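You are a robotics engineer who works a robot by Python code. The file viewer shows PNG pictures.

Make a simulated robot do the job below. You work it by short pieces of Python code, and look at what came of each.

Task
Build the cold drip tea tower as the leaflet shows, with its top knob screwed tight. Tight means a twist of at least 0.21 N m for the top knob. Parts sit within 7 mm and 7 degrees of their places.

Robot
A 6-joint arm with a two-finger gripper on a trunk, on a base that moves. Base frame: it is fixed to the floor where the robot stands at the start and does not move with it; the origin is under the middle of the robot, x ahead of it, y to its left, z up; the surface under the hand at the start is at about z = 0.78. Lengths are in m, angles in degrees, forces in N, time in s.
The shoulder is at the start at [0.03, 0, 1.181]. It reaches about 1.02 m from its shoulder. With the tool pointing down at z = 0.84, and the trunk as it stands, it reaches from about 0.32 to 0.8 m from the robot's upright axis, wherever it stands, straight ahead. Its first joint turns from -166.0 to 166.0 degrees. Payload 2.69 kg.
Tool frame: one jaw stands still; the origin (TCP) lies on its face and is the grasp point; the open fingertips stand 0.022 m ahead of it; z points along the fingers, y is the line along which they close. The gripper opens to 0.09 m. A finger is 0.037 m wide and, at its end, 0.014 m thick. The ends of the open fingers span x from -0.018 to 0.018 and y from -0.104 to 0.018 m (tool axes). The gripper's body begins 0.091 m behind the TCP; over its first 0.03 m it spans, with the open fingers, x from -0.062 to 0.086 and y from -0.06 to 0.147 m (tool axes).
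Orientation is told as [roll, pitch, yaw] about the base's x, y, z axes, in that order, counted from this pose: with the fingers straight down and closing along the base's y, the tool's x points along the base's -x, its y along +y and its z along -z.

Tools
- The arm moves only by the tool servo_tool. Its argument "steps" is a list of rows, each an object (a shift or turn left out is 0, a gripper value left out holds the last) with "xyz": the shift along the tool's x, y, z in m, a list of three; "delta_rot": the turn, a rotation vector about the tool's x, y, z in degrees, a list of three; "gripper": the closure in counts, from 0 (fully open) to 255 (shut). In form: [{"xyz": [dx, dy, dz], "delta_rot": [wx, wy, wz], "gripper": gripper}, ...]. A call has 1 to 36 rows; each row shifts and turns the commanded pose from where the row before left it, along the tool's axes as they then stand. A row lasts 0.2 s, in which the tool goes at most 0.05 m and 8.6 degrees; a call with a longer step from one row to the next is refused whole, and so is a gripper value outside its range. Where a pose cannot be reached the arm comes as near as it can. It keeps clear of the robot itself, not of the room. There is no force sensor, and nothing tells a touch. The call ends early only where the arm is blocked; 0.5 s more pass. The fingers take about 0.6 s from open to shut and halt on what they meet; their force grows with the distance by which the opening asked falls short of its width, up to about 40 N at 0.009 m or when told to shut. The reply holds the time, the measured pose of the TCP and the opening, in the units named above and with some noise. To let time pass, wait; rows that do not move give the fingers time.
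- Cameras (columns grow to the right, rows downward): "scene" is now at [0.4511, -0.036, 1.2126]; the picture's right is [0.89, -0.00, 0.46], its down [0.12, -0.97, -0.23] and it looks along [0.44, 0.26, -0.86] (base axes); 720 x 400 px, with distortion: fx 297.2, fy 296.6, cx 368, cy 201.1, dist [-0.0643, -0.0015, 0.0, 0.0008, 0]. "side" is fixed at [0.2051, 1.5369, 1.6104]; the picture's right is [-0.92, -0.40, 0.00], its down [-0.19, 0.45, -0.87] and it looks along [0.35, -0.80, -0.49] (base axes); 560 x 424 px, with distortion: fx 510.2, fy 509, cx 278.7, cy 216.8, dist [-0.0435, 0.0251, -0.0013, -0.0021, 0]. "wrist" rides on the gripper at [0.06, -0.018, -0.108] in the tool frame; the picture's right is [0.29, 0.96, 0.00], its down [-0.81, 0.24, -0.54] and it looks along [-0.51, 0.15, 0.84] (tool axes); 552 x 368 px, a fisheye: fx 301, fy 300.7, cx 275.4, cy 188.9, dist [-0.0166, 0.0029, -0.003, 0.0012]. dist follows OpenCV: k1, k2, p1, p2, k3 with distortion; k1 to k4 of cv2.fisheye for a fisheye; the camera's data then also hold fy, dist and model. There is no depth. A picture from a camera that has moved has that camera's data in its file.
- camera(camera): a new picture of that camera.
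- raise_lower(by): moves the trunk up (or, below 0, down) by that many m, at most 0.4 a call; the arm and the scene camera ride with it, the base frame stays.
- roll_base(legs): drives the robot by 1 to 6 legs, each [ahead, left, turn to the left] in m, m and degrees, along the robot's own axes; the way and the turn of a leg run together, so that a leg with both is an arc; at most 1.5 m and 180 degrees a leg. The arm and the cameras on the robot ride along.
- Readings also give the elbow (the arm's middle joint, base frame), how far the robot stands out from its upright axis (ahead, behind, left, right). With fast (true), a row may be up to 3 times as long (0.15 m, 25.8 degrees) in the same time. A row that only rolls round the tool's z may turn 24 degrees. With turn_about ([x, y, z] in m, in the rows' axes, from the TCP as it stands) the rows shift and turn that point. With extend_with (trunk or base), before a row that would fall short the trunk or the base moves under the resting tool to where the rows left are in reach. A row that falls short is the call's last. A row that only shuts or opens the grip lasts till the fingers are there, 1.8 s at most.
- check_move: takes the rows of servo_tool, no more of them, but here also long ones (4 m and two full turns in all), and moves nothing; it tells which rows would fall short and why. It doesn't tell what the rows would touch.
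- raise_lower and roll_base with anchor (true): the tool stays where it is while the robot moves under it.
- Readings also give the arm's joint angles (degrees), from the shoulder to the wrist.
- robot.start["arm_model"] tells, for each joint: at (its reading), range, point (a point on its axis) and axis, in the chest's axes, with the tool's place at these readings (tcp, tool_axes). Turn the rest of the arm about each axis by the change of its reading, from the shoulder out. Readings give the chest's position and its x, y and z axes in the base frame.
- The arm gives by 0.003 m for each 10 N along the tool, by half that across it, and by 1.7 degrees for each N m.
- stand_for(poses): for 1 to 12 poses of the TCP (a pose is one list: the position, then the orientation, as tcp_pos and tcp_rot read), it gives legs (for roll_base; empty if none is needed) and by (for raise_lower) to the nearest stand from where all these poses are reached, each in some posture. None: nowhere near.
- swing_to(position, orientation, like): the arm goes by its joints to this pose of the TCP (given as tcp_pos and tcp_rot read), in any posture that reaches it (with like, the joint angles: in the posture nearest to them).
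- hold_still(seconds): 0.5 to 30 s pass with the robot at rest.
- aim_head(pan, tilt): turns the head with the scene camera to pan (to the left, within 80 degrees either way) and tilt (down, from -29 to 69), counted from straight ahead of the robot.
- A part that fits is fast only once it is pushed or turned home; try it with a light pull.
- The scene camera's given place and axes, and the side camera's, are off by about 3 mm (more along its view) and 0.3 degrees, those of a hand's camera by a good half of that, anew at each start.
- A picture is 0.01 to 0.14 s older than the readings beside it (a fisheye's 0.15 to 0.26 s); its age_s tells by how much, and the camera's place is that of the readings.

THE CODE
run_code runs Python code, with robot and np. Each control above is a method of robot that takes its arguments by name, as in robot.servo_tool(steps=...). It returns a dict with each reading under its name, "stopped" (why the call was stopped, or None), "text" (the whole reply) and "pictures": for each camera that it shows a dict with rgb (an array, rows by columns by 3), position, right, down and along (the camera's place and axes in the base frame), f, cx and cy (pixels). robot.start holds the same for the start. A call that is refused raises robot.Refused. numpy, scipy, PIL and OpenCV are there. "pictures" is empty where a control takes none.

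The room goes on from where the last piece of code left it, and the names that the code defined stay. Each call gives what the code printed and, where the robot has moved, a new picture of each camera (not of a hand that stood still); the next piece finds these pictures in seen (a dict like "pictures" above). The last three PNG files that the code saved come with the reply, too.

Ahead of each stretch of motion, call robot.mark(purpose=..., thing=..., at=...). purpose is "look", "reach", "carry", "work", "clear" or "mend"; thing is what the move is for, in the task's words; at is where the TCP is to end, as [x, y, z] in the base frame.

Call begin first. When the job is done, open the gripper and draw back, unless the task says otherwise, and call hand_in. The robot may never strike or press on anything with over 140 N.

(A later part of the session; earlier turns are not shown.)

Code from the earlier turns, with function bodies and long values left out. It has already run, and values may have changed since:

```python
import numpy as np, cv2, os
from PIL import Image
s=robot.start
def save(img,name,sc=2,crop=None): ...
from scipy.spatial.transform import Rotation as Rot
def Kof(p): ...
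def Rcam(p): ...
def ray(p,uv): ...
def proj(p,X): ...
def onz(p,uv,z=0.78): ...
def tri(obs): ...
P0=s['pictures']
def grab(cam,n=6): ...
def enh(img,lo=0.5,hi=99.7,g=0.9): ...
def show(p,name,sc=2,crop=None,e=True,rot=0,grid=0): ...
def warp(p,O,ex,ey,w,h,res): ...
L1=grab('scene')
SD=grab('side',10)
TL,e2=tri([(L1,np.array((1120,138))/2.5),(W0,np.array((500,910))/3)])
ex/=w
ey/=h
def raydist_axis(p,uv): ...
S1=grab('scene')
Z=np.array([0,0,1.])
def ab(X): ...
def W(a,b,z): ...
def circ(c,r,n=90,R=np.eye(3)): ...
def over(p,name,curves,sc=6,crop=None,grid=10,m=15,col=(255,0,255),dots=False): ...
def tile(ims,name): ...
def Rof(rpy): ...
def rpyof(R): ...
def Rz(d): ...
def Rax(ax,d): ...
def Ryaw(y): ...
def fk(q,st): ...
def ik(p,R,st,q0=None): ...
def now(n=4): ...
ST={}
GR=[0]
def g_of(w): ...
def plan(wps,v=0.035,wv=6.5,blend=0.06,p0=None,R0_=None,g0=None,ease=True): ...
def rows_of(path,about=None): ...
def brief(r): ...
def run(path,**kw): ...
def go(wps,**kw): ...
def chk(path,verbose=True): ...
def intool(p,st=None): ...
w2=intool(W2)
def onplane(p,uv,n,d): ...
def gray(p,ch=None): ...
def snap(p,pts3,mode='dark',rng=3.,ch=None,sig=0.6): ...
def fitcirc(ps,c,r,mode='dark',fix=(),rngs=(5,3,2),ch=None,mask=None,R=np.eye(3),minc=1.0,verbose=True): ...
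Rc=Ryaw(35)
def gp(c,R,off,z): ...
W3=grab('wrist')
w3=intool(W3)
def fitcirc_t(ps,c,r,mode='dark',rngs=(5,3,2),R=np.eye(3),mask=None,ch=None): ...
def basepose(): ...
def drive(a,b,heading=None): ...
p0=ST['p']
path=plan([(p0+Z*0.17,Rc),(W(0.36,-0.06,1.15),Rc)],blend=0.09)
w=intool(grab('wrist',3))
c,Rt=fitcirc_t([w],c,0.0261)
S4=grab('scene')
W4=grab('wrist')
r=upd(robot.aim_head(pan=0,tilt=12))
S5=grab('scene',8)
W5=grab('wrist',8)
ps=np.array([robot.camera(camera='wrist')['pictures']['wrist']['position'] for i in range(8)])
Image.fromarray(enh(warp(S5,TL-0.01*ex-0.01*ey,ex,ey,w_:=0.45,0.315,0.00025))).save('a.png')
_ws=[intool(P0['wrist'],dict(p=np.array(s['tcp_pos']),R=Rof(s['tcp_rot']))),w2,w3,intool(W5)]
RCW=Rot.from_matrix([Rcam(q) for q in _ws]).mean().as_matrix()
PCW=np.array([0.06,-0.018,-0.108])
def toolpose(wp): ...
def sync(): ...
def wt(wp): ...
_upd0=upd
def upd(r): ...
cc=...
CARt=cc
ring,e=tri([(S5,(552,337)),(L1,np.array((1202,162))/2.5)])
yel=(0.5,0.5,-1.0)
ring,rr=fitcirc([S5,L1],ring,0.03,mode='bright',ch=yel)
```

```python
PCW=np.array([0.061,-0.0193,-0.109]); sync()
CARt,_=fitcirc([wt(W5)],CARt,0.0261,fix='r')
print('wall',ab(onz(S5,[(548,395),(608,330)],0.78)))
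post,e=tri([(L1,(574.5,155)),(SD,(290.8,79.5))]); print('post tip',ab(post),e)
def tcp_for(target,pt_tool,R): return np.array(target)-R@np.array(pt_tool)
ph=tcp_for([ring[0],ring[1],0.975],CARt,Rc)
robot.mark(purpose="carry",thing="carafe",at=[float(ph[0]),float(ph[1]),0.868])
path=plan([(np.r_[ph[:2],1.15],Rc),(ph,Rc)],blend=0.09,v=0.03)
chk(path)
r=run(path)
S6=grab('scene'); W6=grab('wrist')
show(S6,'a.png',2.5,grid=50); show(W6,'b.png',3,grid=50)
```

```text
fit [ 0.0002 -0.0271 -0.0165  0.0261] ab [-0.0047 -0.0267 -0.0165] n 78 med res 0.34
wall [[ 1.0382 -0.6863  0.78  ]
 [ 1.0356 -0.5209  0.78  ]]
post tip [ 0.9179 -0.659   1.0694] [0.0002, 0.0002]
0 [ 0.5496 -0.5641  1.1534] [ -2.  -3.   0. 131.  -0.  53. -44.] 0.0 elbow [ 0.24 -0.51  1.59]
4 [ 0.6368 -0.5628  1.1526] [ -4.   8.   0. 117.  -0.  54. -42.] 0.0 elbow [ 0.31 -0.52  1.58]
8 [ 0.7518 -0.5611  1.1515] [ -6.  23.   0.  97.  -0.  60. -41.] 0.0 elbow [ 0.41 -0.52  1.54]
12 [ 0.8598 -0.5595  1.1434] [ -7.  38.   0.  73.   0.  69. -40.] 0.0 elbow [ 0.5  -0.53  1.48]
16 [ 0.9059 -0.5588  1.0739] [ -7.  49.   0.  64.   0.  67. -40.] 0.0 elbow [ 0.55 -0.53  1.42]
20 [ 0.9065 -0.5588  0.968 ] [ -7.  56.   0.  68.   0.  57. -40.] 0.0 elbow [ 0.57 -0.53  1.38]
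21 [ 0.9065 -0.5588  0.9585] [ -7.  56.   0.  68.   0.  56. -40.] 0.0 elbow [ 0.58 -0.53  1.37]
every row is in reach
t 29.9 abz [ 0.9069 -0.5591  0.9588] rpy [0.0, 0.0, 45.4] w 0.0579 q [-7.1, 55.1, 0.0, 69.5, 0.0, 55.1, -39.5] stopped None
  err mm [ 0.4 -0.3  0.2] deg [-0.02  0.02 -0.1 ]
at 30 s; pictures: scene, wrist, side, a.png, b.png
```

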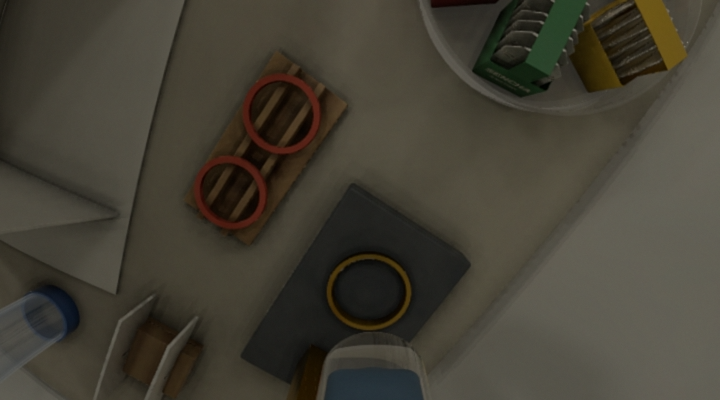

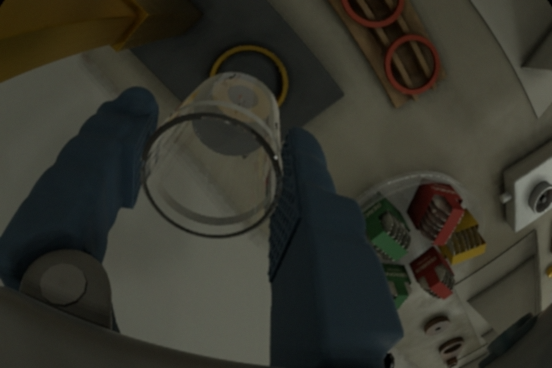

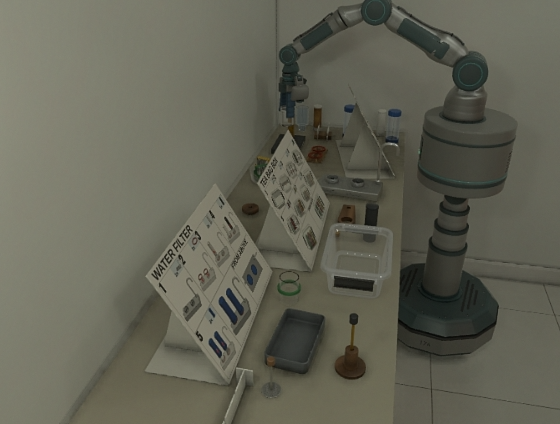

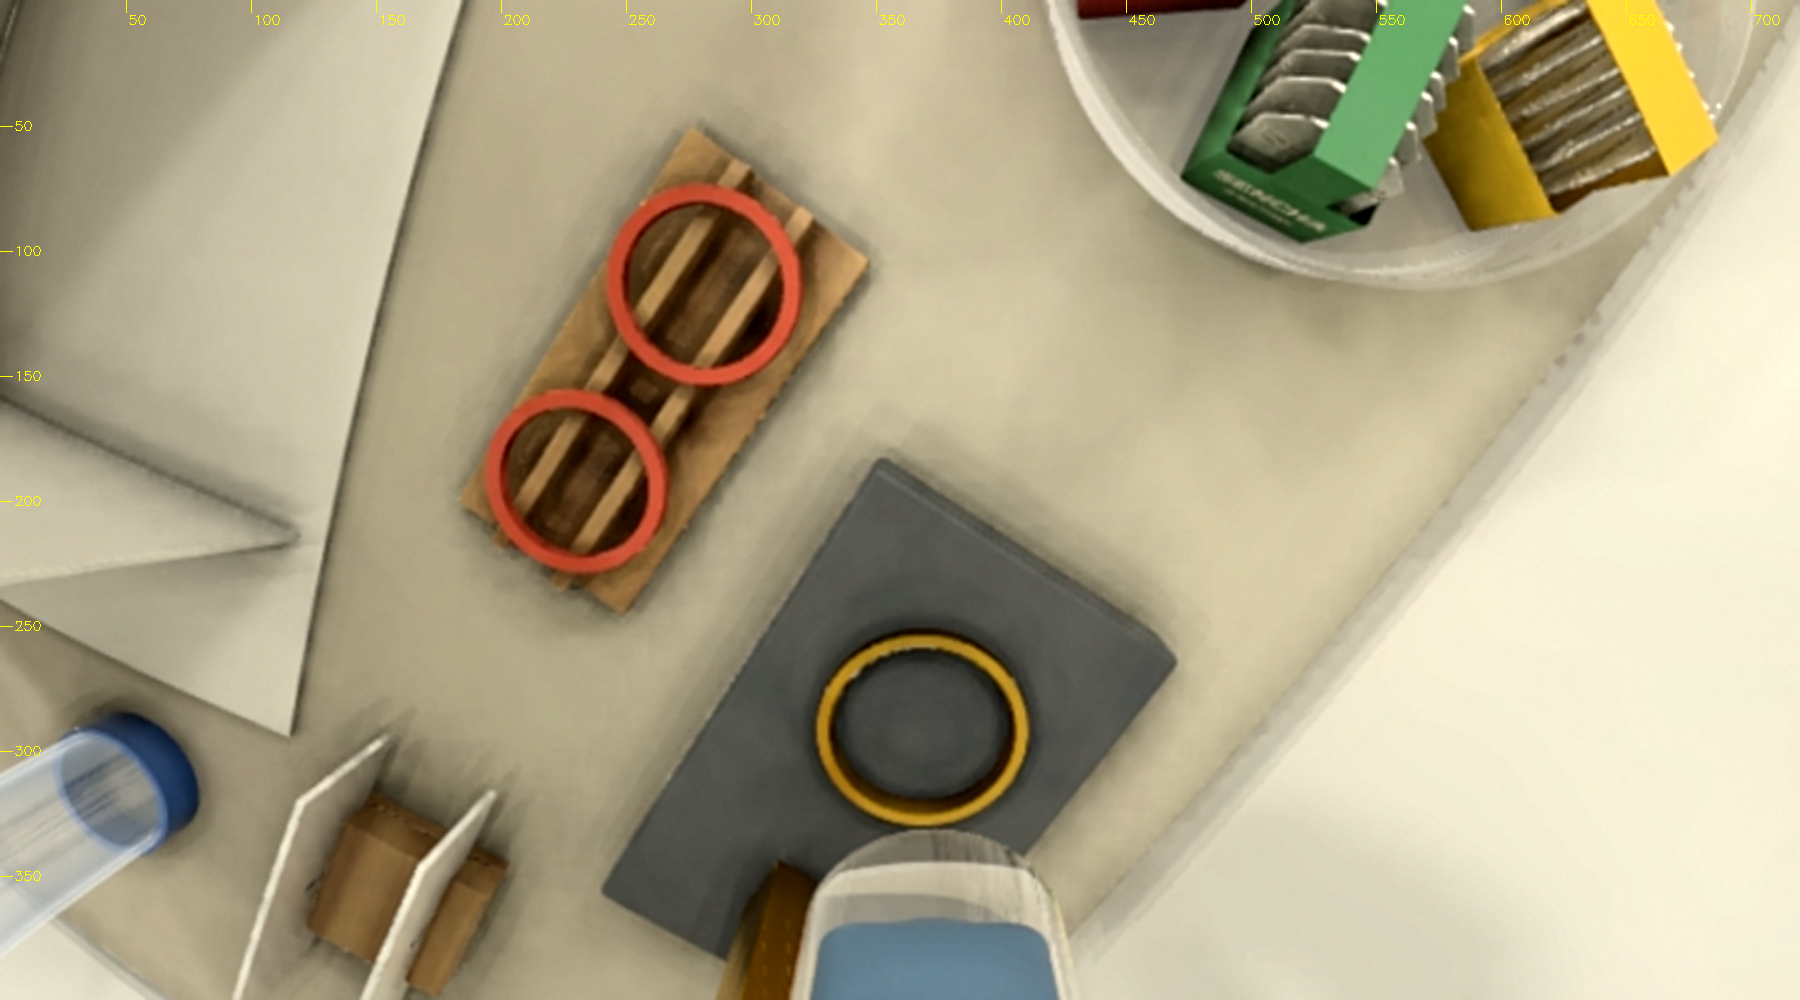

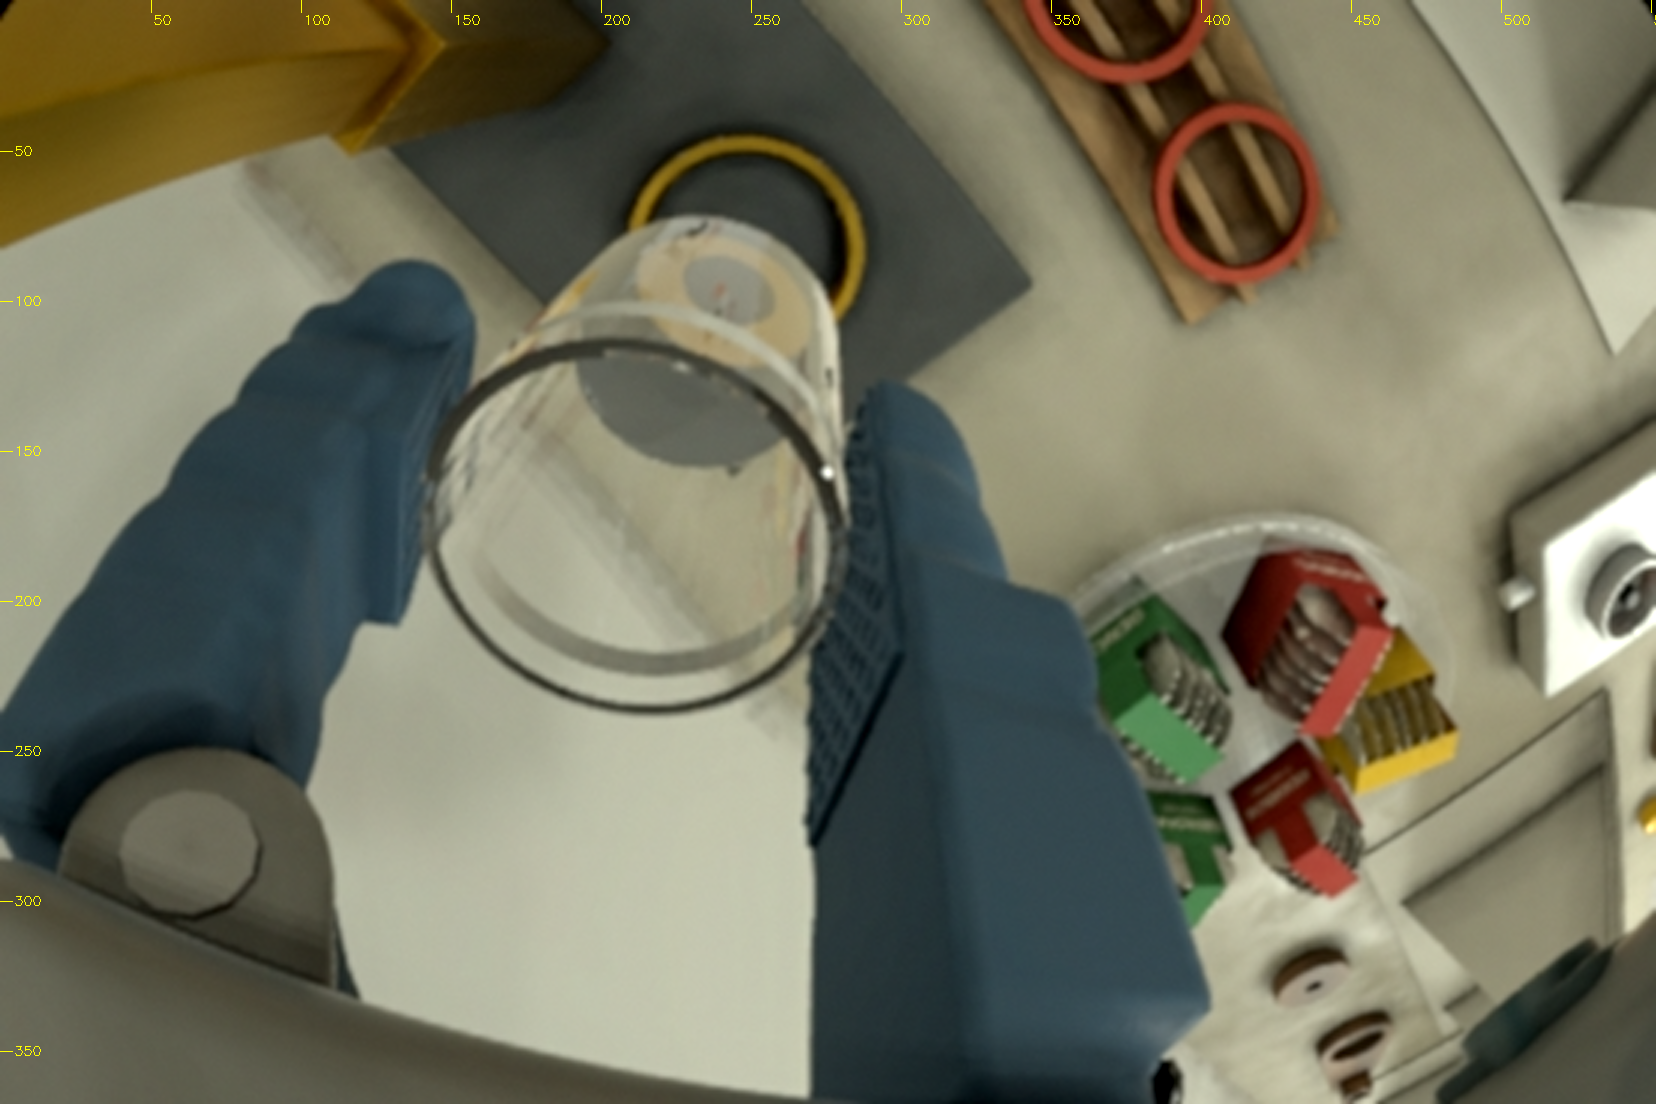

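```python
mW=lambda uv:(uv[:,1]<72)|((uv[:,0]>279)&(uv[:,1]<103))
cA,rA=fitcirc([S6,W6],ring,0.031,mode='bright',ch=yel,mask=[None,mW])
cB,rB=fitcirc([S6,S5,L1],ring,0.031,mode='bright',ch=yel)
cW,_=fitcirc([W6],cA,rA,mode='bright',ch=yel,mask=[mW],fix='zr')
cS,_=fitcirc([S6],cA,rA,mode='bright',ch=yel,fix='zr')
ci,ri=fitcirc([S6],cA,rA-0.002,mode='edge',ch=yel,fix='z',rngs=(1.5,1.5))
co,ro=fitcirc([S6],cA,rA+0.002,mode='edge',ch=yel,fix='z',rngs=(1.5,1.5))
print('base corner',tri([(S6,(469,264)),(W6,(343.5,94.5)),(S5,(597.5,321))]))
rimW=ST['p']+ST['R']@CARt
tile([over(S6,None,[circ(cA,ri),circ(cA,ro),circ(rimW-Z*0.08,0.027)],sc=6,dots=True,crop=(300,240,440,400)),over(W6,None,[circ(cA,ri),circ(cA,ro),circ(rimW-Z*0.08,0.027)],sc=6,dots=True)],'a.png')
show(W6,'b.png',10,(400,295,500,368),grid=10)
print('rim',ab(rimW))
```

```text
fit [ 1.0116 -0.4031  0.8128  0.0318] ab [ 0.9212 -0.5807  0.8128] n 137 med res 0.1
fit [ 1.0128 -0.4041  0.8099  0.0322] ab [ 0.9222 -0.5819  0.8099] n 270 med res 0.2
fit [ 1.0114 -0.4032  0.8128  0.0318] ab [ 0.921  -0.5808  0.8128] n 47 med res 0.01
fit [ 1.0117 -0.4031  0.8128  0.0318] ab [ 0.9213 -0.5807  0.8128] n 90 med res 0.1
fit [ 1.0116 -0.4031  0.8128  0.0297] ab [ 0.9212 -0.5807  0.8128] n 90 med res 0.1
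fit [ 1.0117 -0.4031  0.8128  0.0339] ab [ 0.9213 -0.5808  0.8128] n 90 med res 0.09
base corner (array([ 0.9692, -0.3483,  0.8902]), [0.0391, 0.0387, 0.0117])
rim [ 0.9222 -0.5814  0.9752]
at 30 s; pictures: a.png, b.png
```

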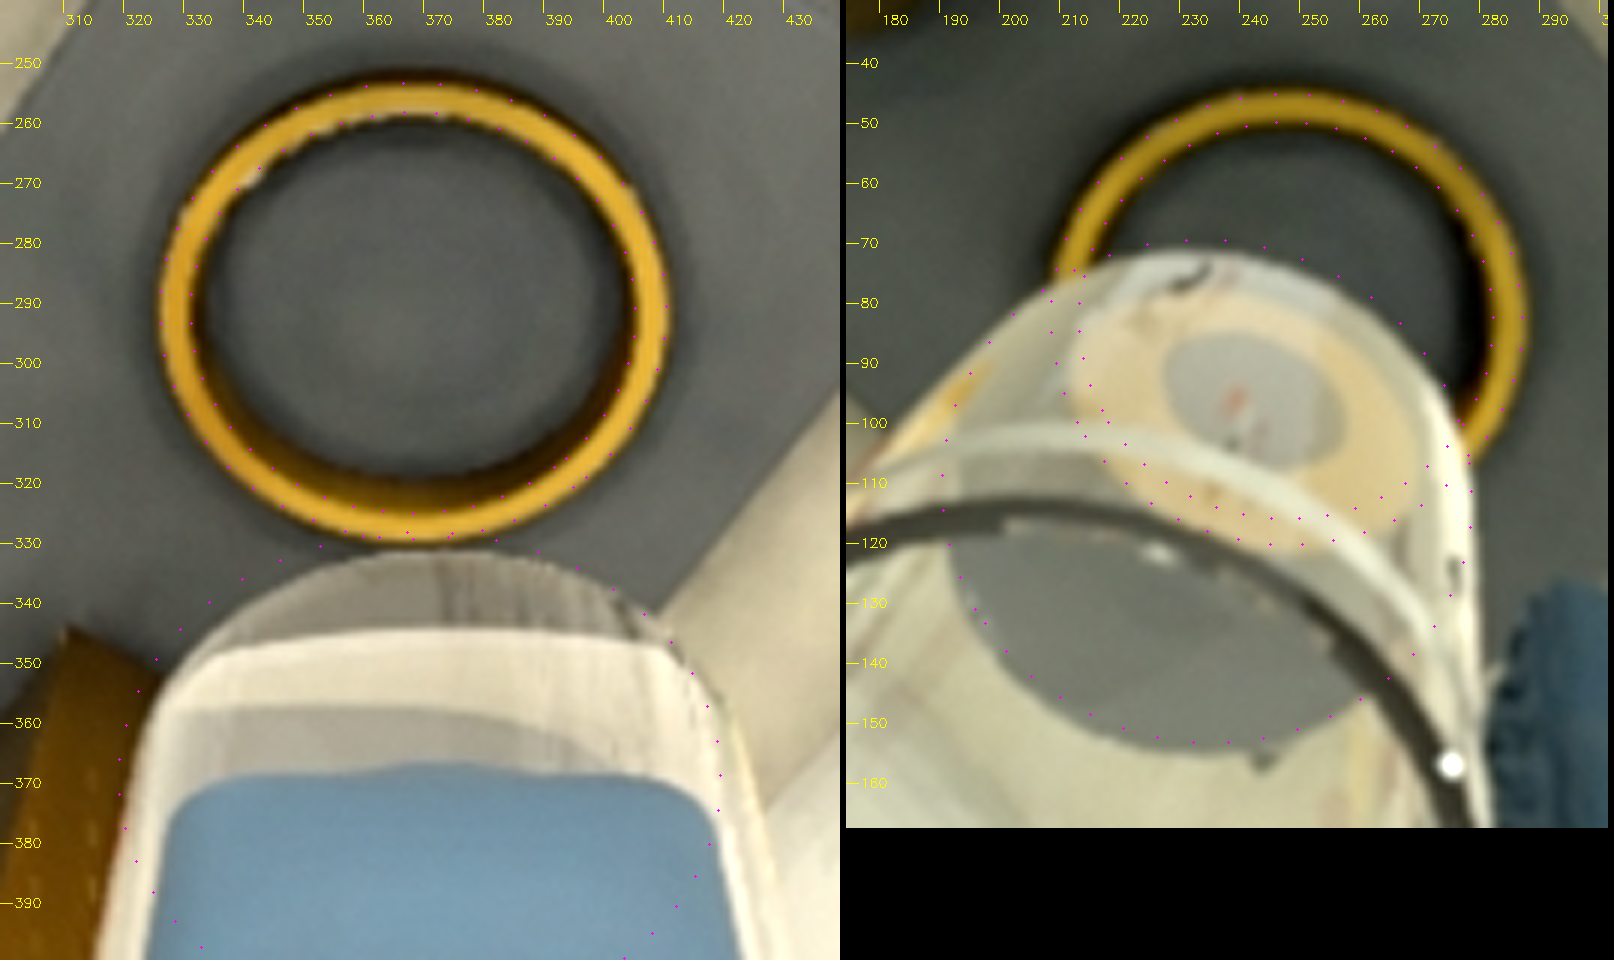

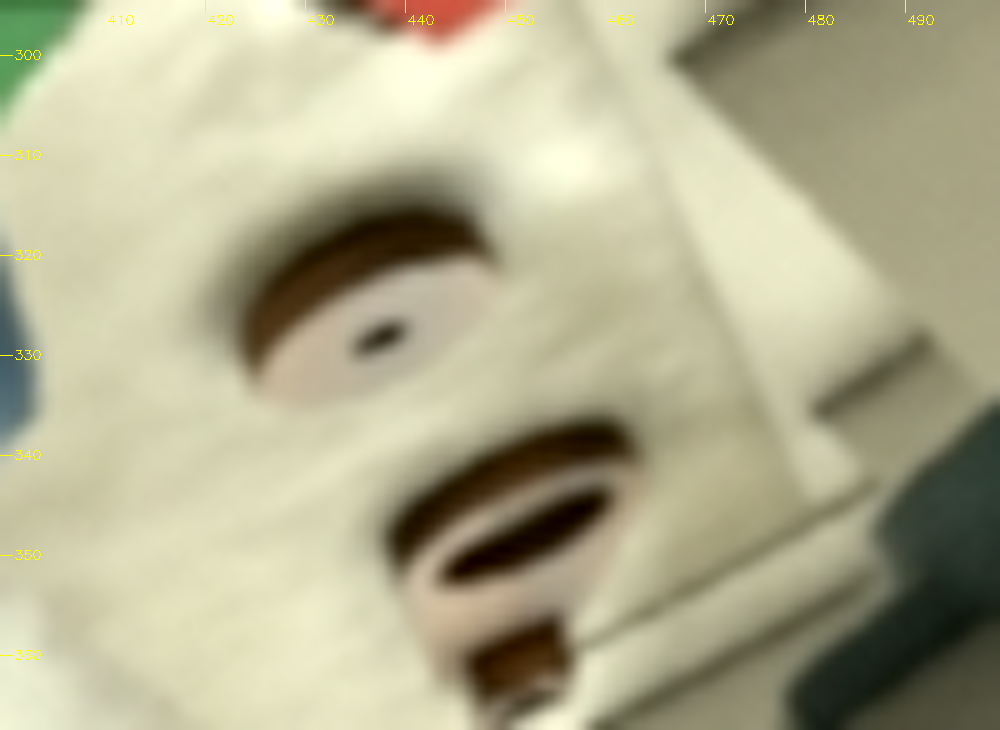

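```python
ring=cA.copy()
bc,e=tri([(S6,(352.5,186.5)),(W6,(343.5,94.5)),(S5,(549.5,287.5))]); print('base top corner',ab(bc),e)
bc2,e=tri([(S6,(470,264.5)),(S5,(597.5,321))]); print('base top corner',ab(bc2),e)
print('table: leaflet foot corner',tri([(S6,(116,294))],)[0] if False else '')
FOOT=CARt+np.array([-0.001,0,0.0807])
zb=float(bc[2]); zb=float(np.clip(zb,0.800,0.807))
pf=tcp_for([ring[0],ring[1],zb],FOOT,Rc)
robot.mark(purpose="carry",thing="carafe",at=pf.tolist())
path=plan([(pf+Z*0.02,Rc)],v=0.022)[:-1]
p1=path[-1][0]
path+=[(pf+Z*dz,Rc,GR[0]) for dz in (0.016,0.010,0.005,0.002,0.0)]
r=run(path)
S7=grab('scene'); W7=grab('wrist')
cc,_=fitcirc([wt(W7)],CARt,0.0261,fix='r')
tile([over(S7,None,[circ(ring,0.0297)],sc=5,dots=True,crop=(280,250,460,400)),over(W7,None,[circ(ring,0.0297)],sc=5,dots=True,crop=(130,40,310,240))],'a.png')
```

```text
base top corner [ 0.8619 -0.5176  0.8023] [0.0011, 0.0015, 0.0016]
base top corner [ 0.9797 -0.5169  0.8011] [0.0001, 0.0001]
table: leaflet foot corner 
t 32.1 abz [ 0.9057 -0.5588  0.8706] rpy [-0.1, 0.0, 45.4] w 0.0579 q [-7.2, 62.9, 0.0, 68.7, -0.1, 48.2, -39.3] stopped None
  err mm [0.7 0.1 4.1] deg [-0.18 -0.01 -0.07]
fit [ 0.0001 -0.0269 -0.0164  0.0261] ab [-0.0048 -0.0265 -0.0164] n 69 med res 0.24
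at 32 s; pictures: scene, wrist, side, a.png
```

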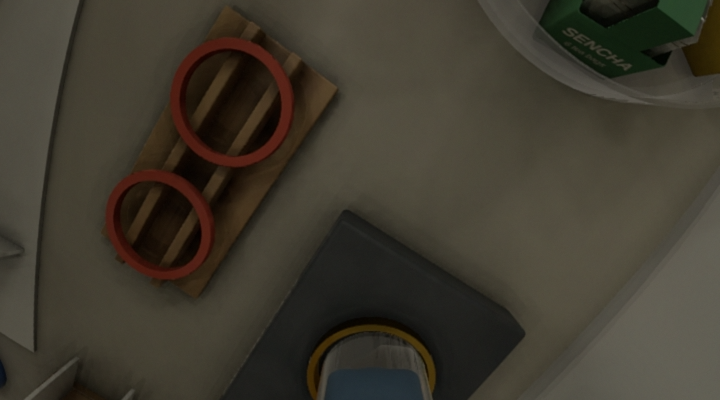

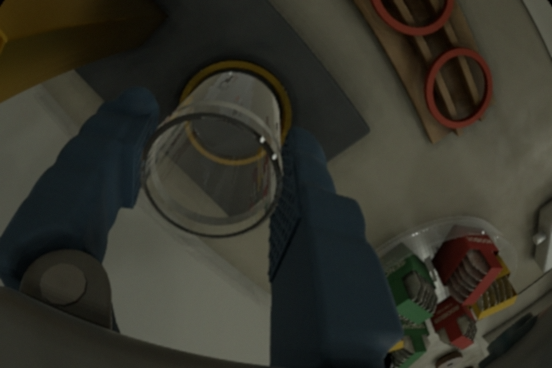

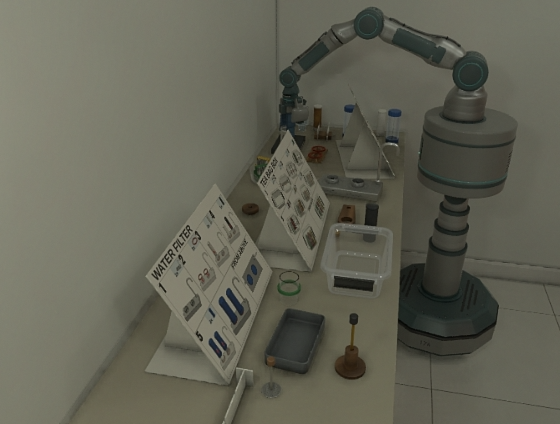

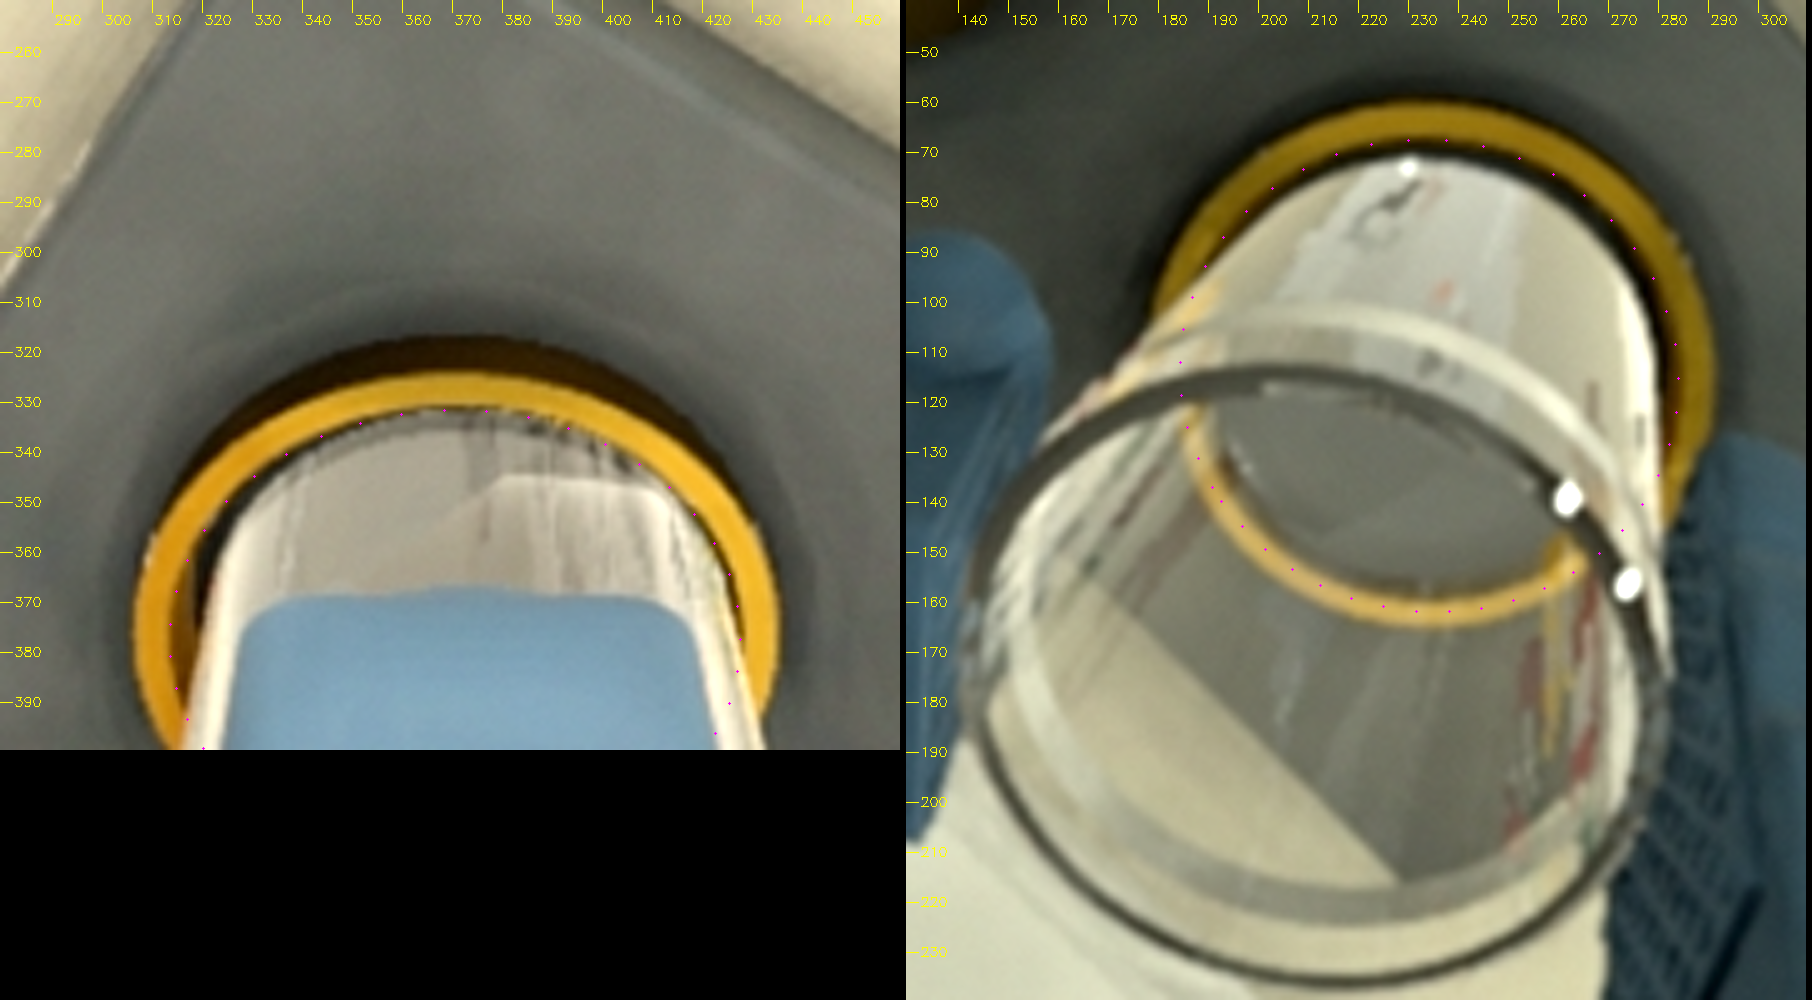

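```python
p0=ST['p'].copy(); R=ST['R']
robot.mark(purpose="clear",thing="carafe",at=(p0+Z*0.27).tolist())
path=[(p0,R,GR[0]),(p0+Z*0.003,R,g_of(0.062)),(p0+Z*0.004+R[:,1]*0.002,R,g_of(0.068)),(p0+Z*0.006+R[:,1]*0.004,R,g_of(0.068))]
path+=plan([(p0+Z*0.2+R[:,1]*0.004,R),(W(0.90,-0.45,1.14),Ryaw(15))],p0=path[-1][0],R0_=R,g0=g_of(0.068),blend=0.06,v=0.03)[1:]
r=run(path)
S8=grab('scene'); W8=grab('wrist')
robot.mark(purpose="look",thing="lower arm",at=ST['p'].tolist())
upd(robot.aim_head(pan=0,tilt=-29))
S9=grab('scene')
show(S8,'a.png',2.5,grid=50); show(W8,'b.png',3,grid=50); show(S9,'c.png',2.5,grid=50)
```

```text
t 35.9 abz [ 0.8969 -0.4519  1.137 ] rpy [0.3, -0.1, 26.0] w 0.0681 q [-16.1, 43.2, 0.0, 63.7, 0.3, 73.0, -11.2] stopped None
  err mm [-3.1 -1.9 -3. ] deg [0.11 0.27 0.56]
at 37 s; pictures: scene, wrist, side, a.png, b.png, c.png
```

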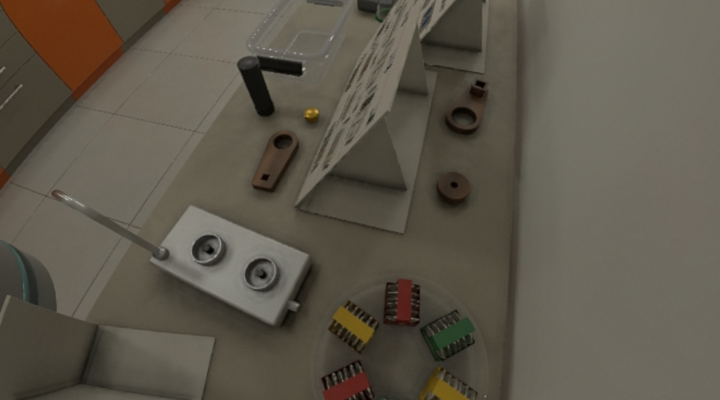

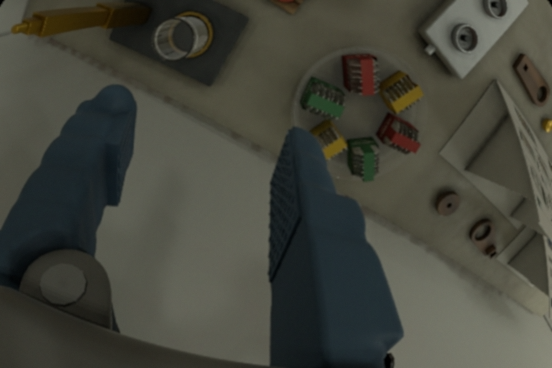

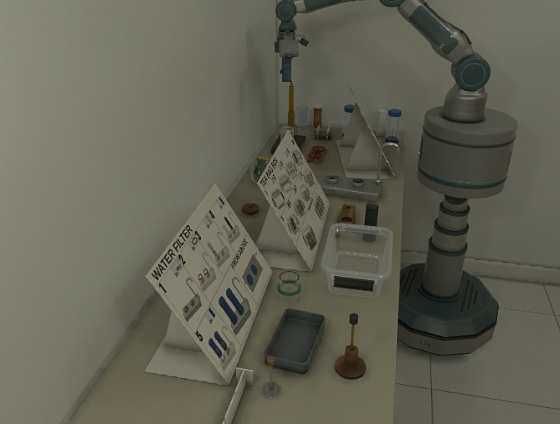

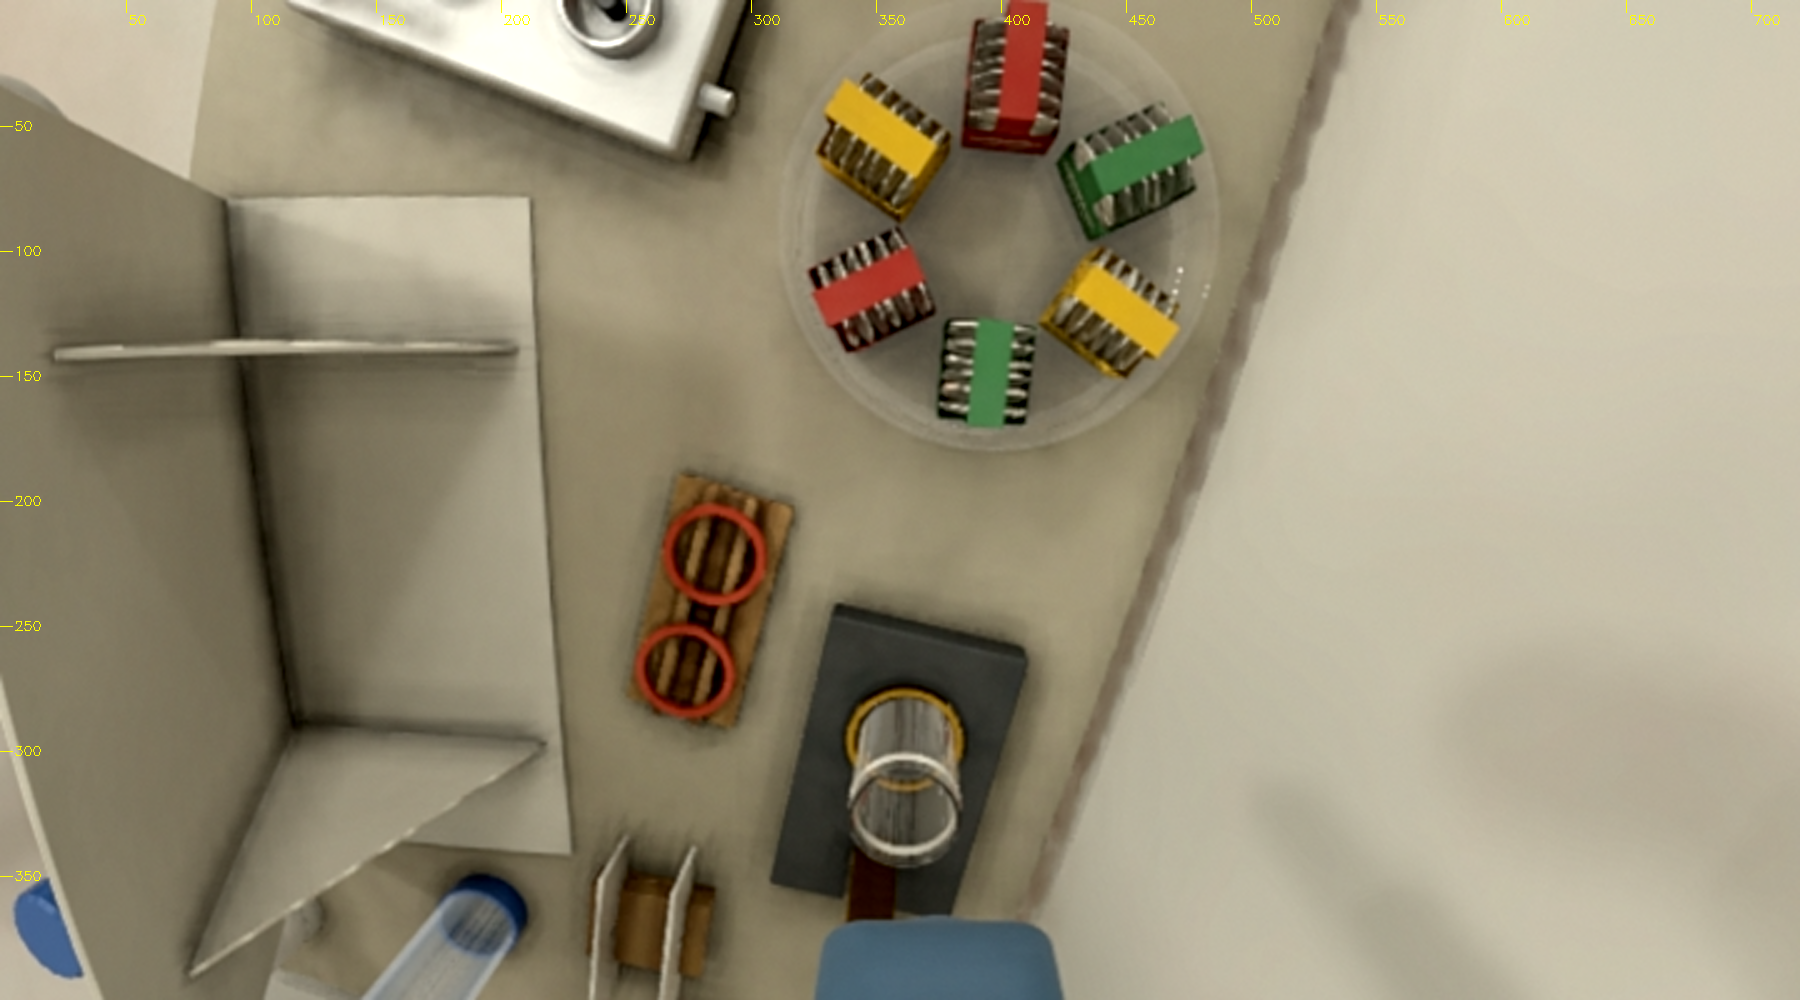

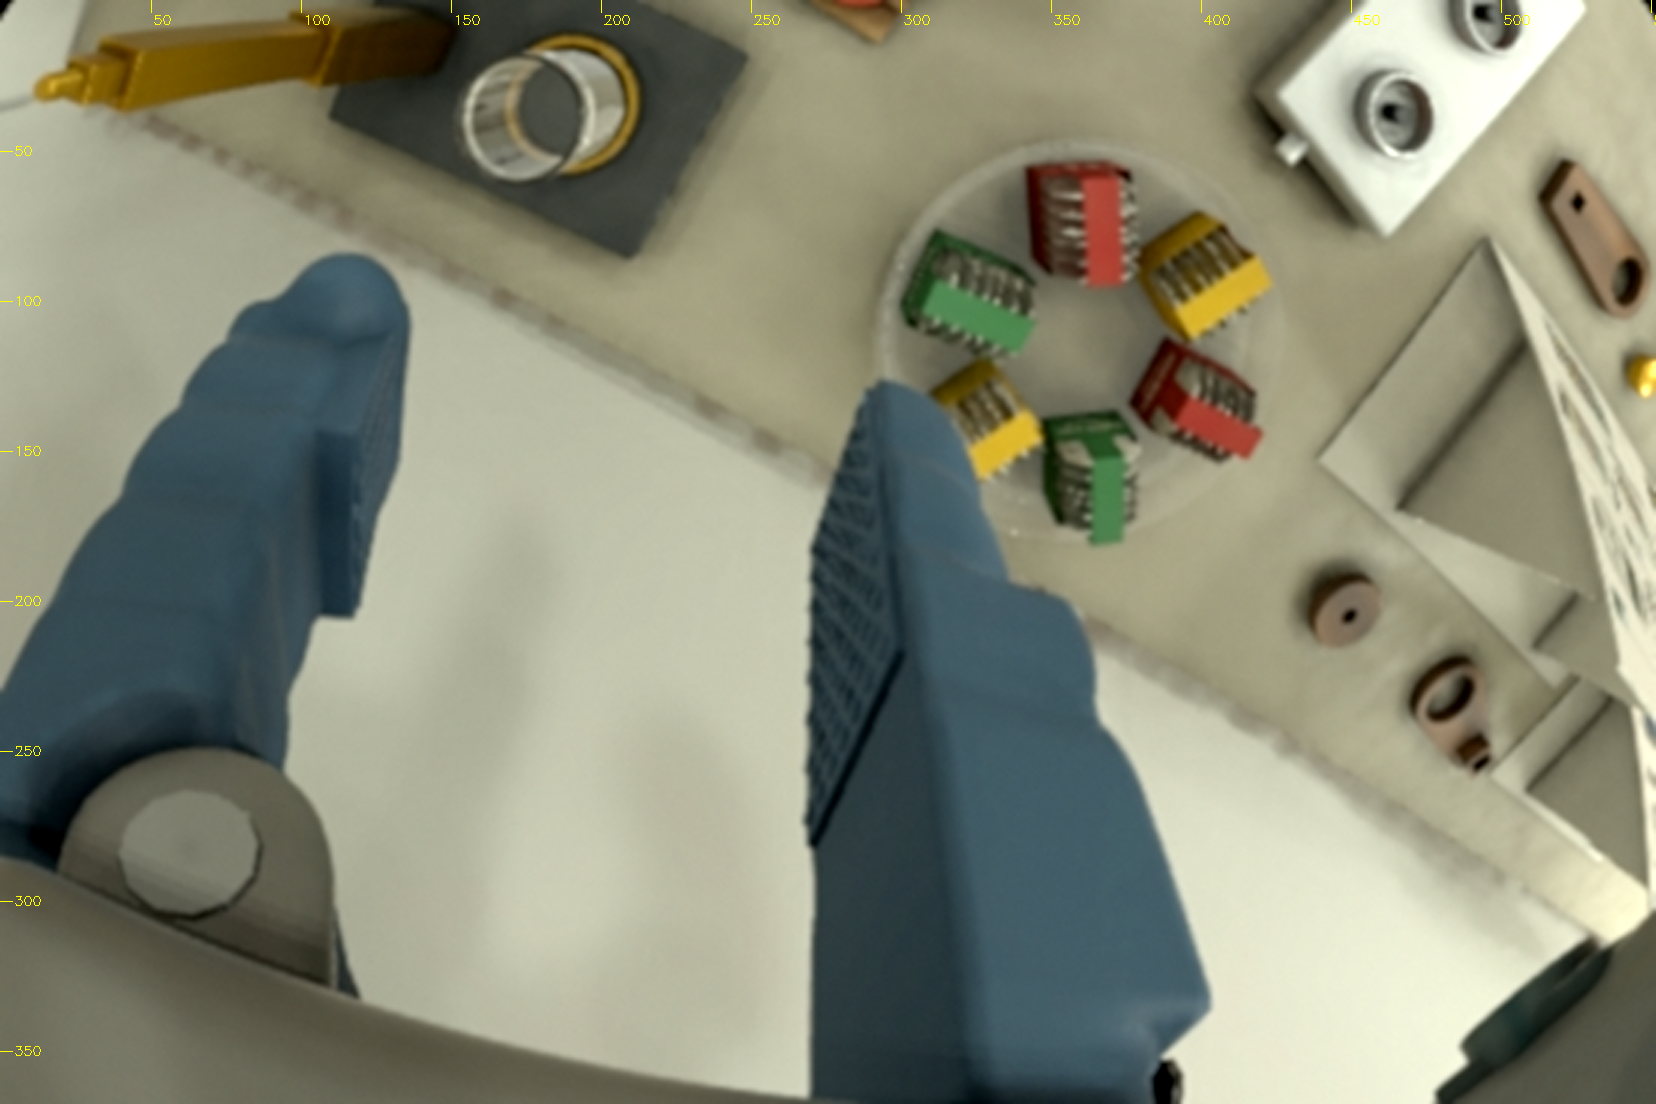

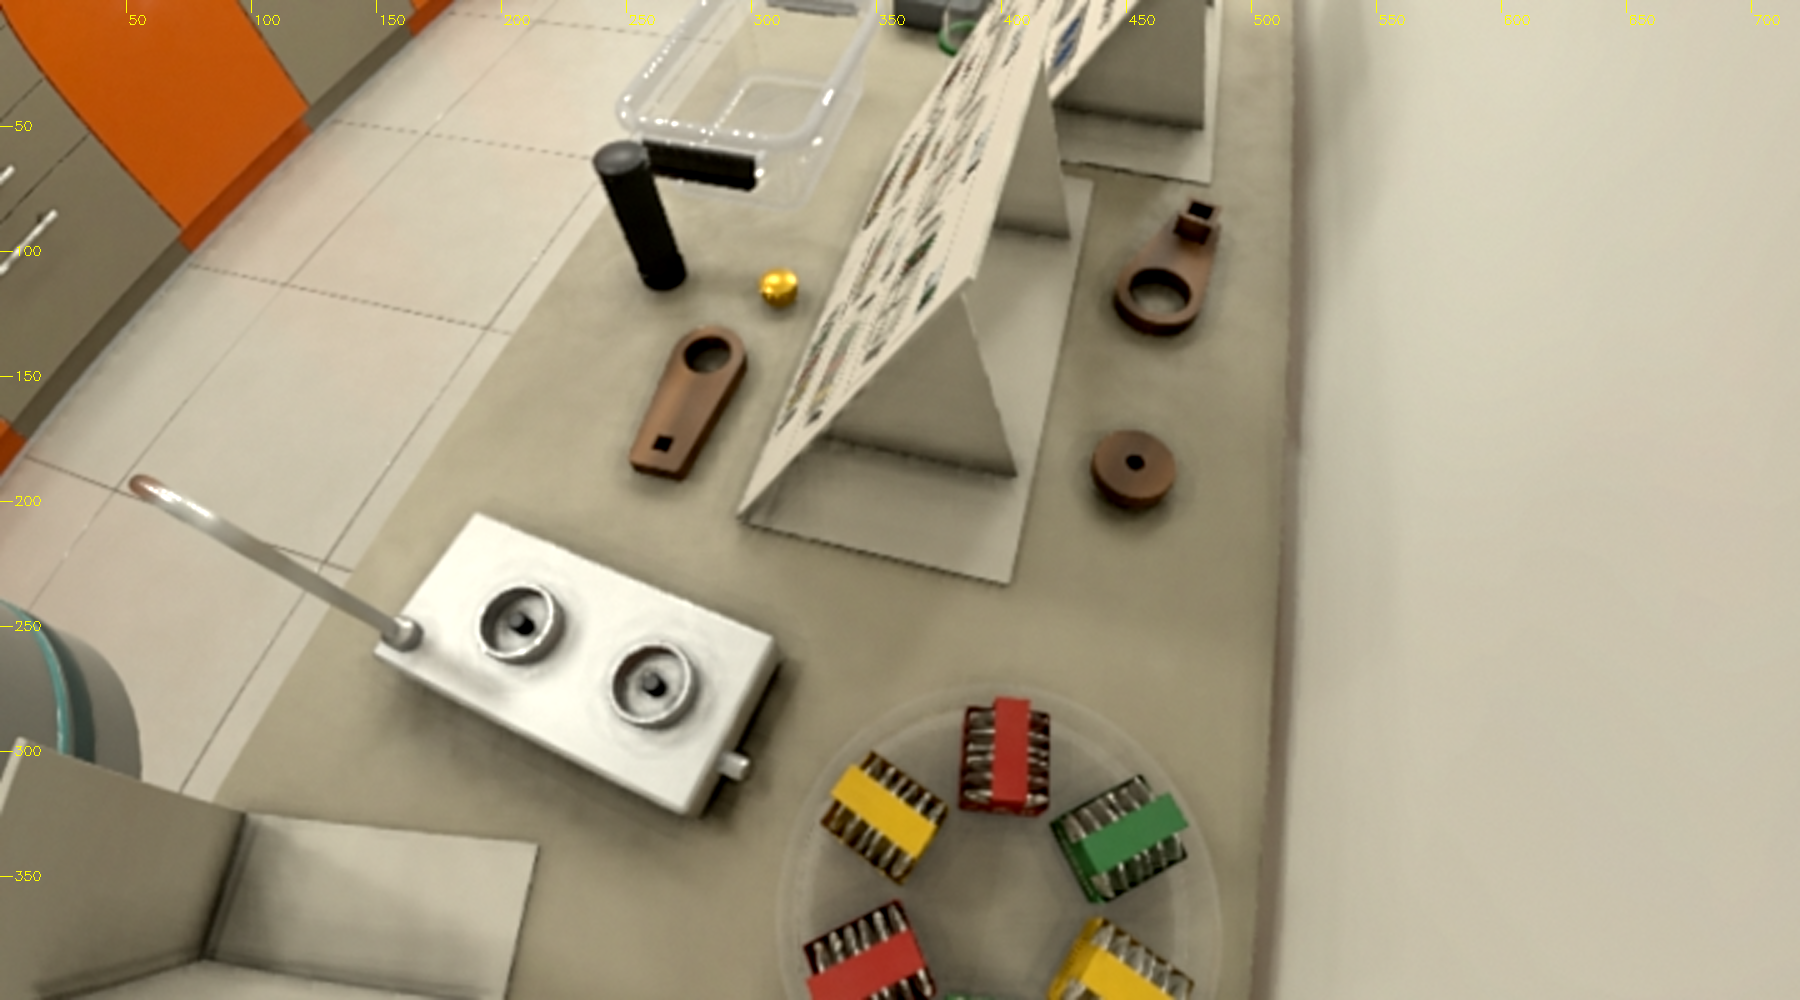

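```python
tile([show(S9,None,12,(435,70,500,145),grid=5),show(W8,None,12,(460,210,510,268),grid=5)],'a.png')
show(W8,'b.png',10,(0,0,170,70),grid=10)
print('tea leaflet top right',[ab(x) if i==0 else x for i,x in enumerate(tri([(S9,(389.5,111)),(S4,(653,282.5)),(S1,(653,285)),(SD,(287.8,129.5))]))])
print('tea leaflet top left',[ab(x) if i==0 else x for i,x in enumerate(tri([(S4,(638,122)),(SD,(256.5,182.5))]))])
print('water leaflet top right',[ab(x) if i==0 else x for i,x in enumerate(tri([(S4,(675,144.5)),(SD,(215.5,183.5)),(S1,(542.5,32))]))])
print('water leaflet top left',[ab(x) if i==0 else x for i,x in enumerate(tri([(S4,(657,71.5)),(SD,(145.5,275.5))]))])
print('lid hole',[ab(x) if i==0 else x for i,x in enumerate(tri([(S9,(453.7,184.5)),(S4,(563.5,299.3)),(SD,(249.7,206.5)),(W6,(437.3,328.3))]))])
print('wall',ab(onz(S9,[(503,380),(511,200),(512,60)],0.78)))
```

```text
tea leaflet top right [array([ 0.8174, -0.1073,  1.0427]), [0.0037, 0.0001, 0.0004, 0.0038]]
tea leaflet top left [array([0.8087, 0.3055, 1.0383]), [0.001, 0.001]]
water leaflet top right [array([0.9129, 0.3373, 1.0431]), [0.0018, 0.0033, 0.0016]]
water leaflet top left [array([0.9064, 0.7593, 1.0433]), [0.0016, 0.0016]]
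lid hole [array([0.9243, 0.0012, 0.7966]), [0.002, 0.0015, 0.0034, 0.0026]]
wall [[ 1.0379 -0.2793  0.78  ]
 [ 1.0327  0.0089  0.78  ]
 [ 1.025   0.4198  0.78  ]]
at 37 s; pictures: a.png, b.png
```

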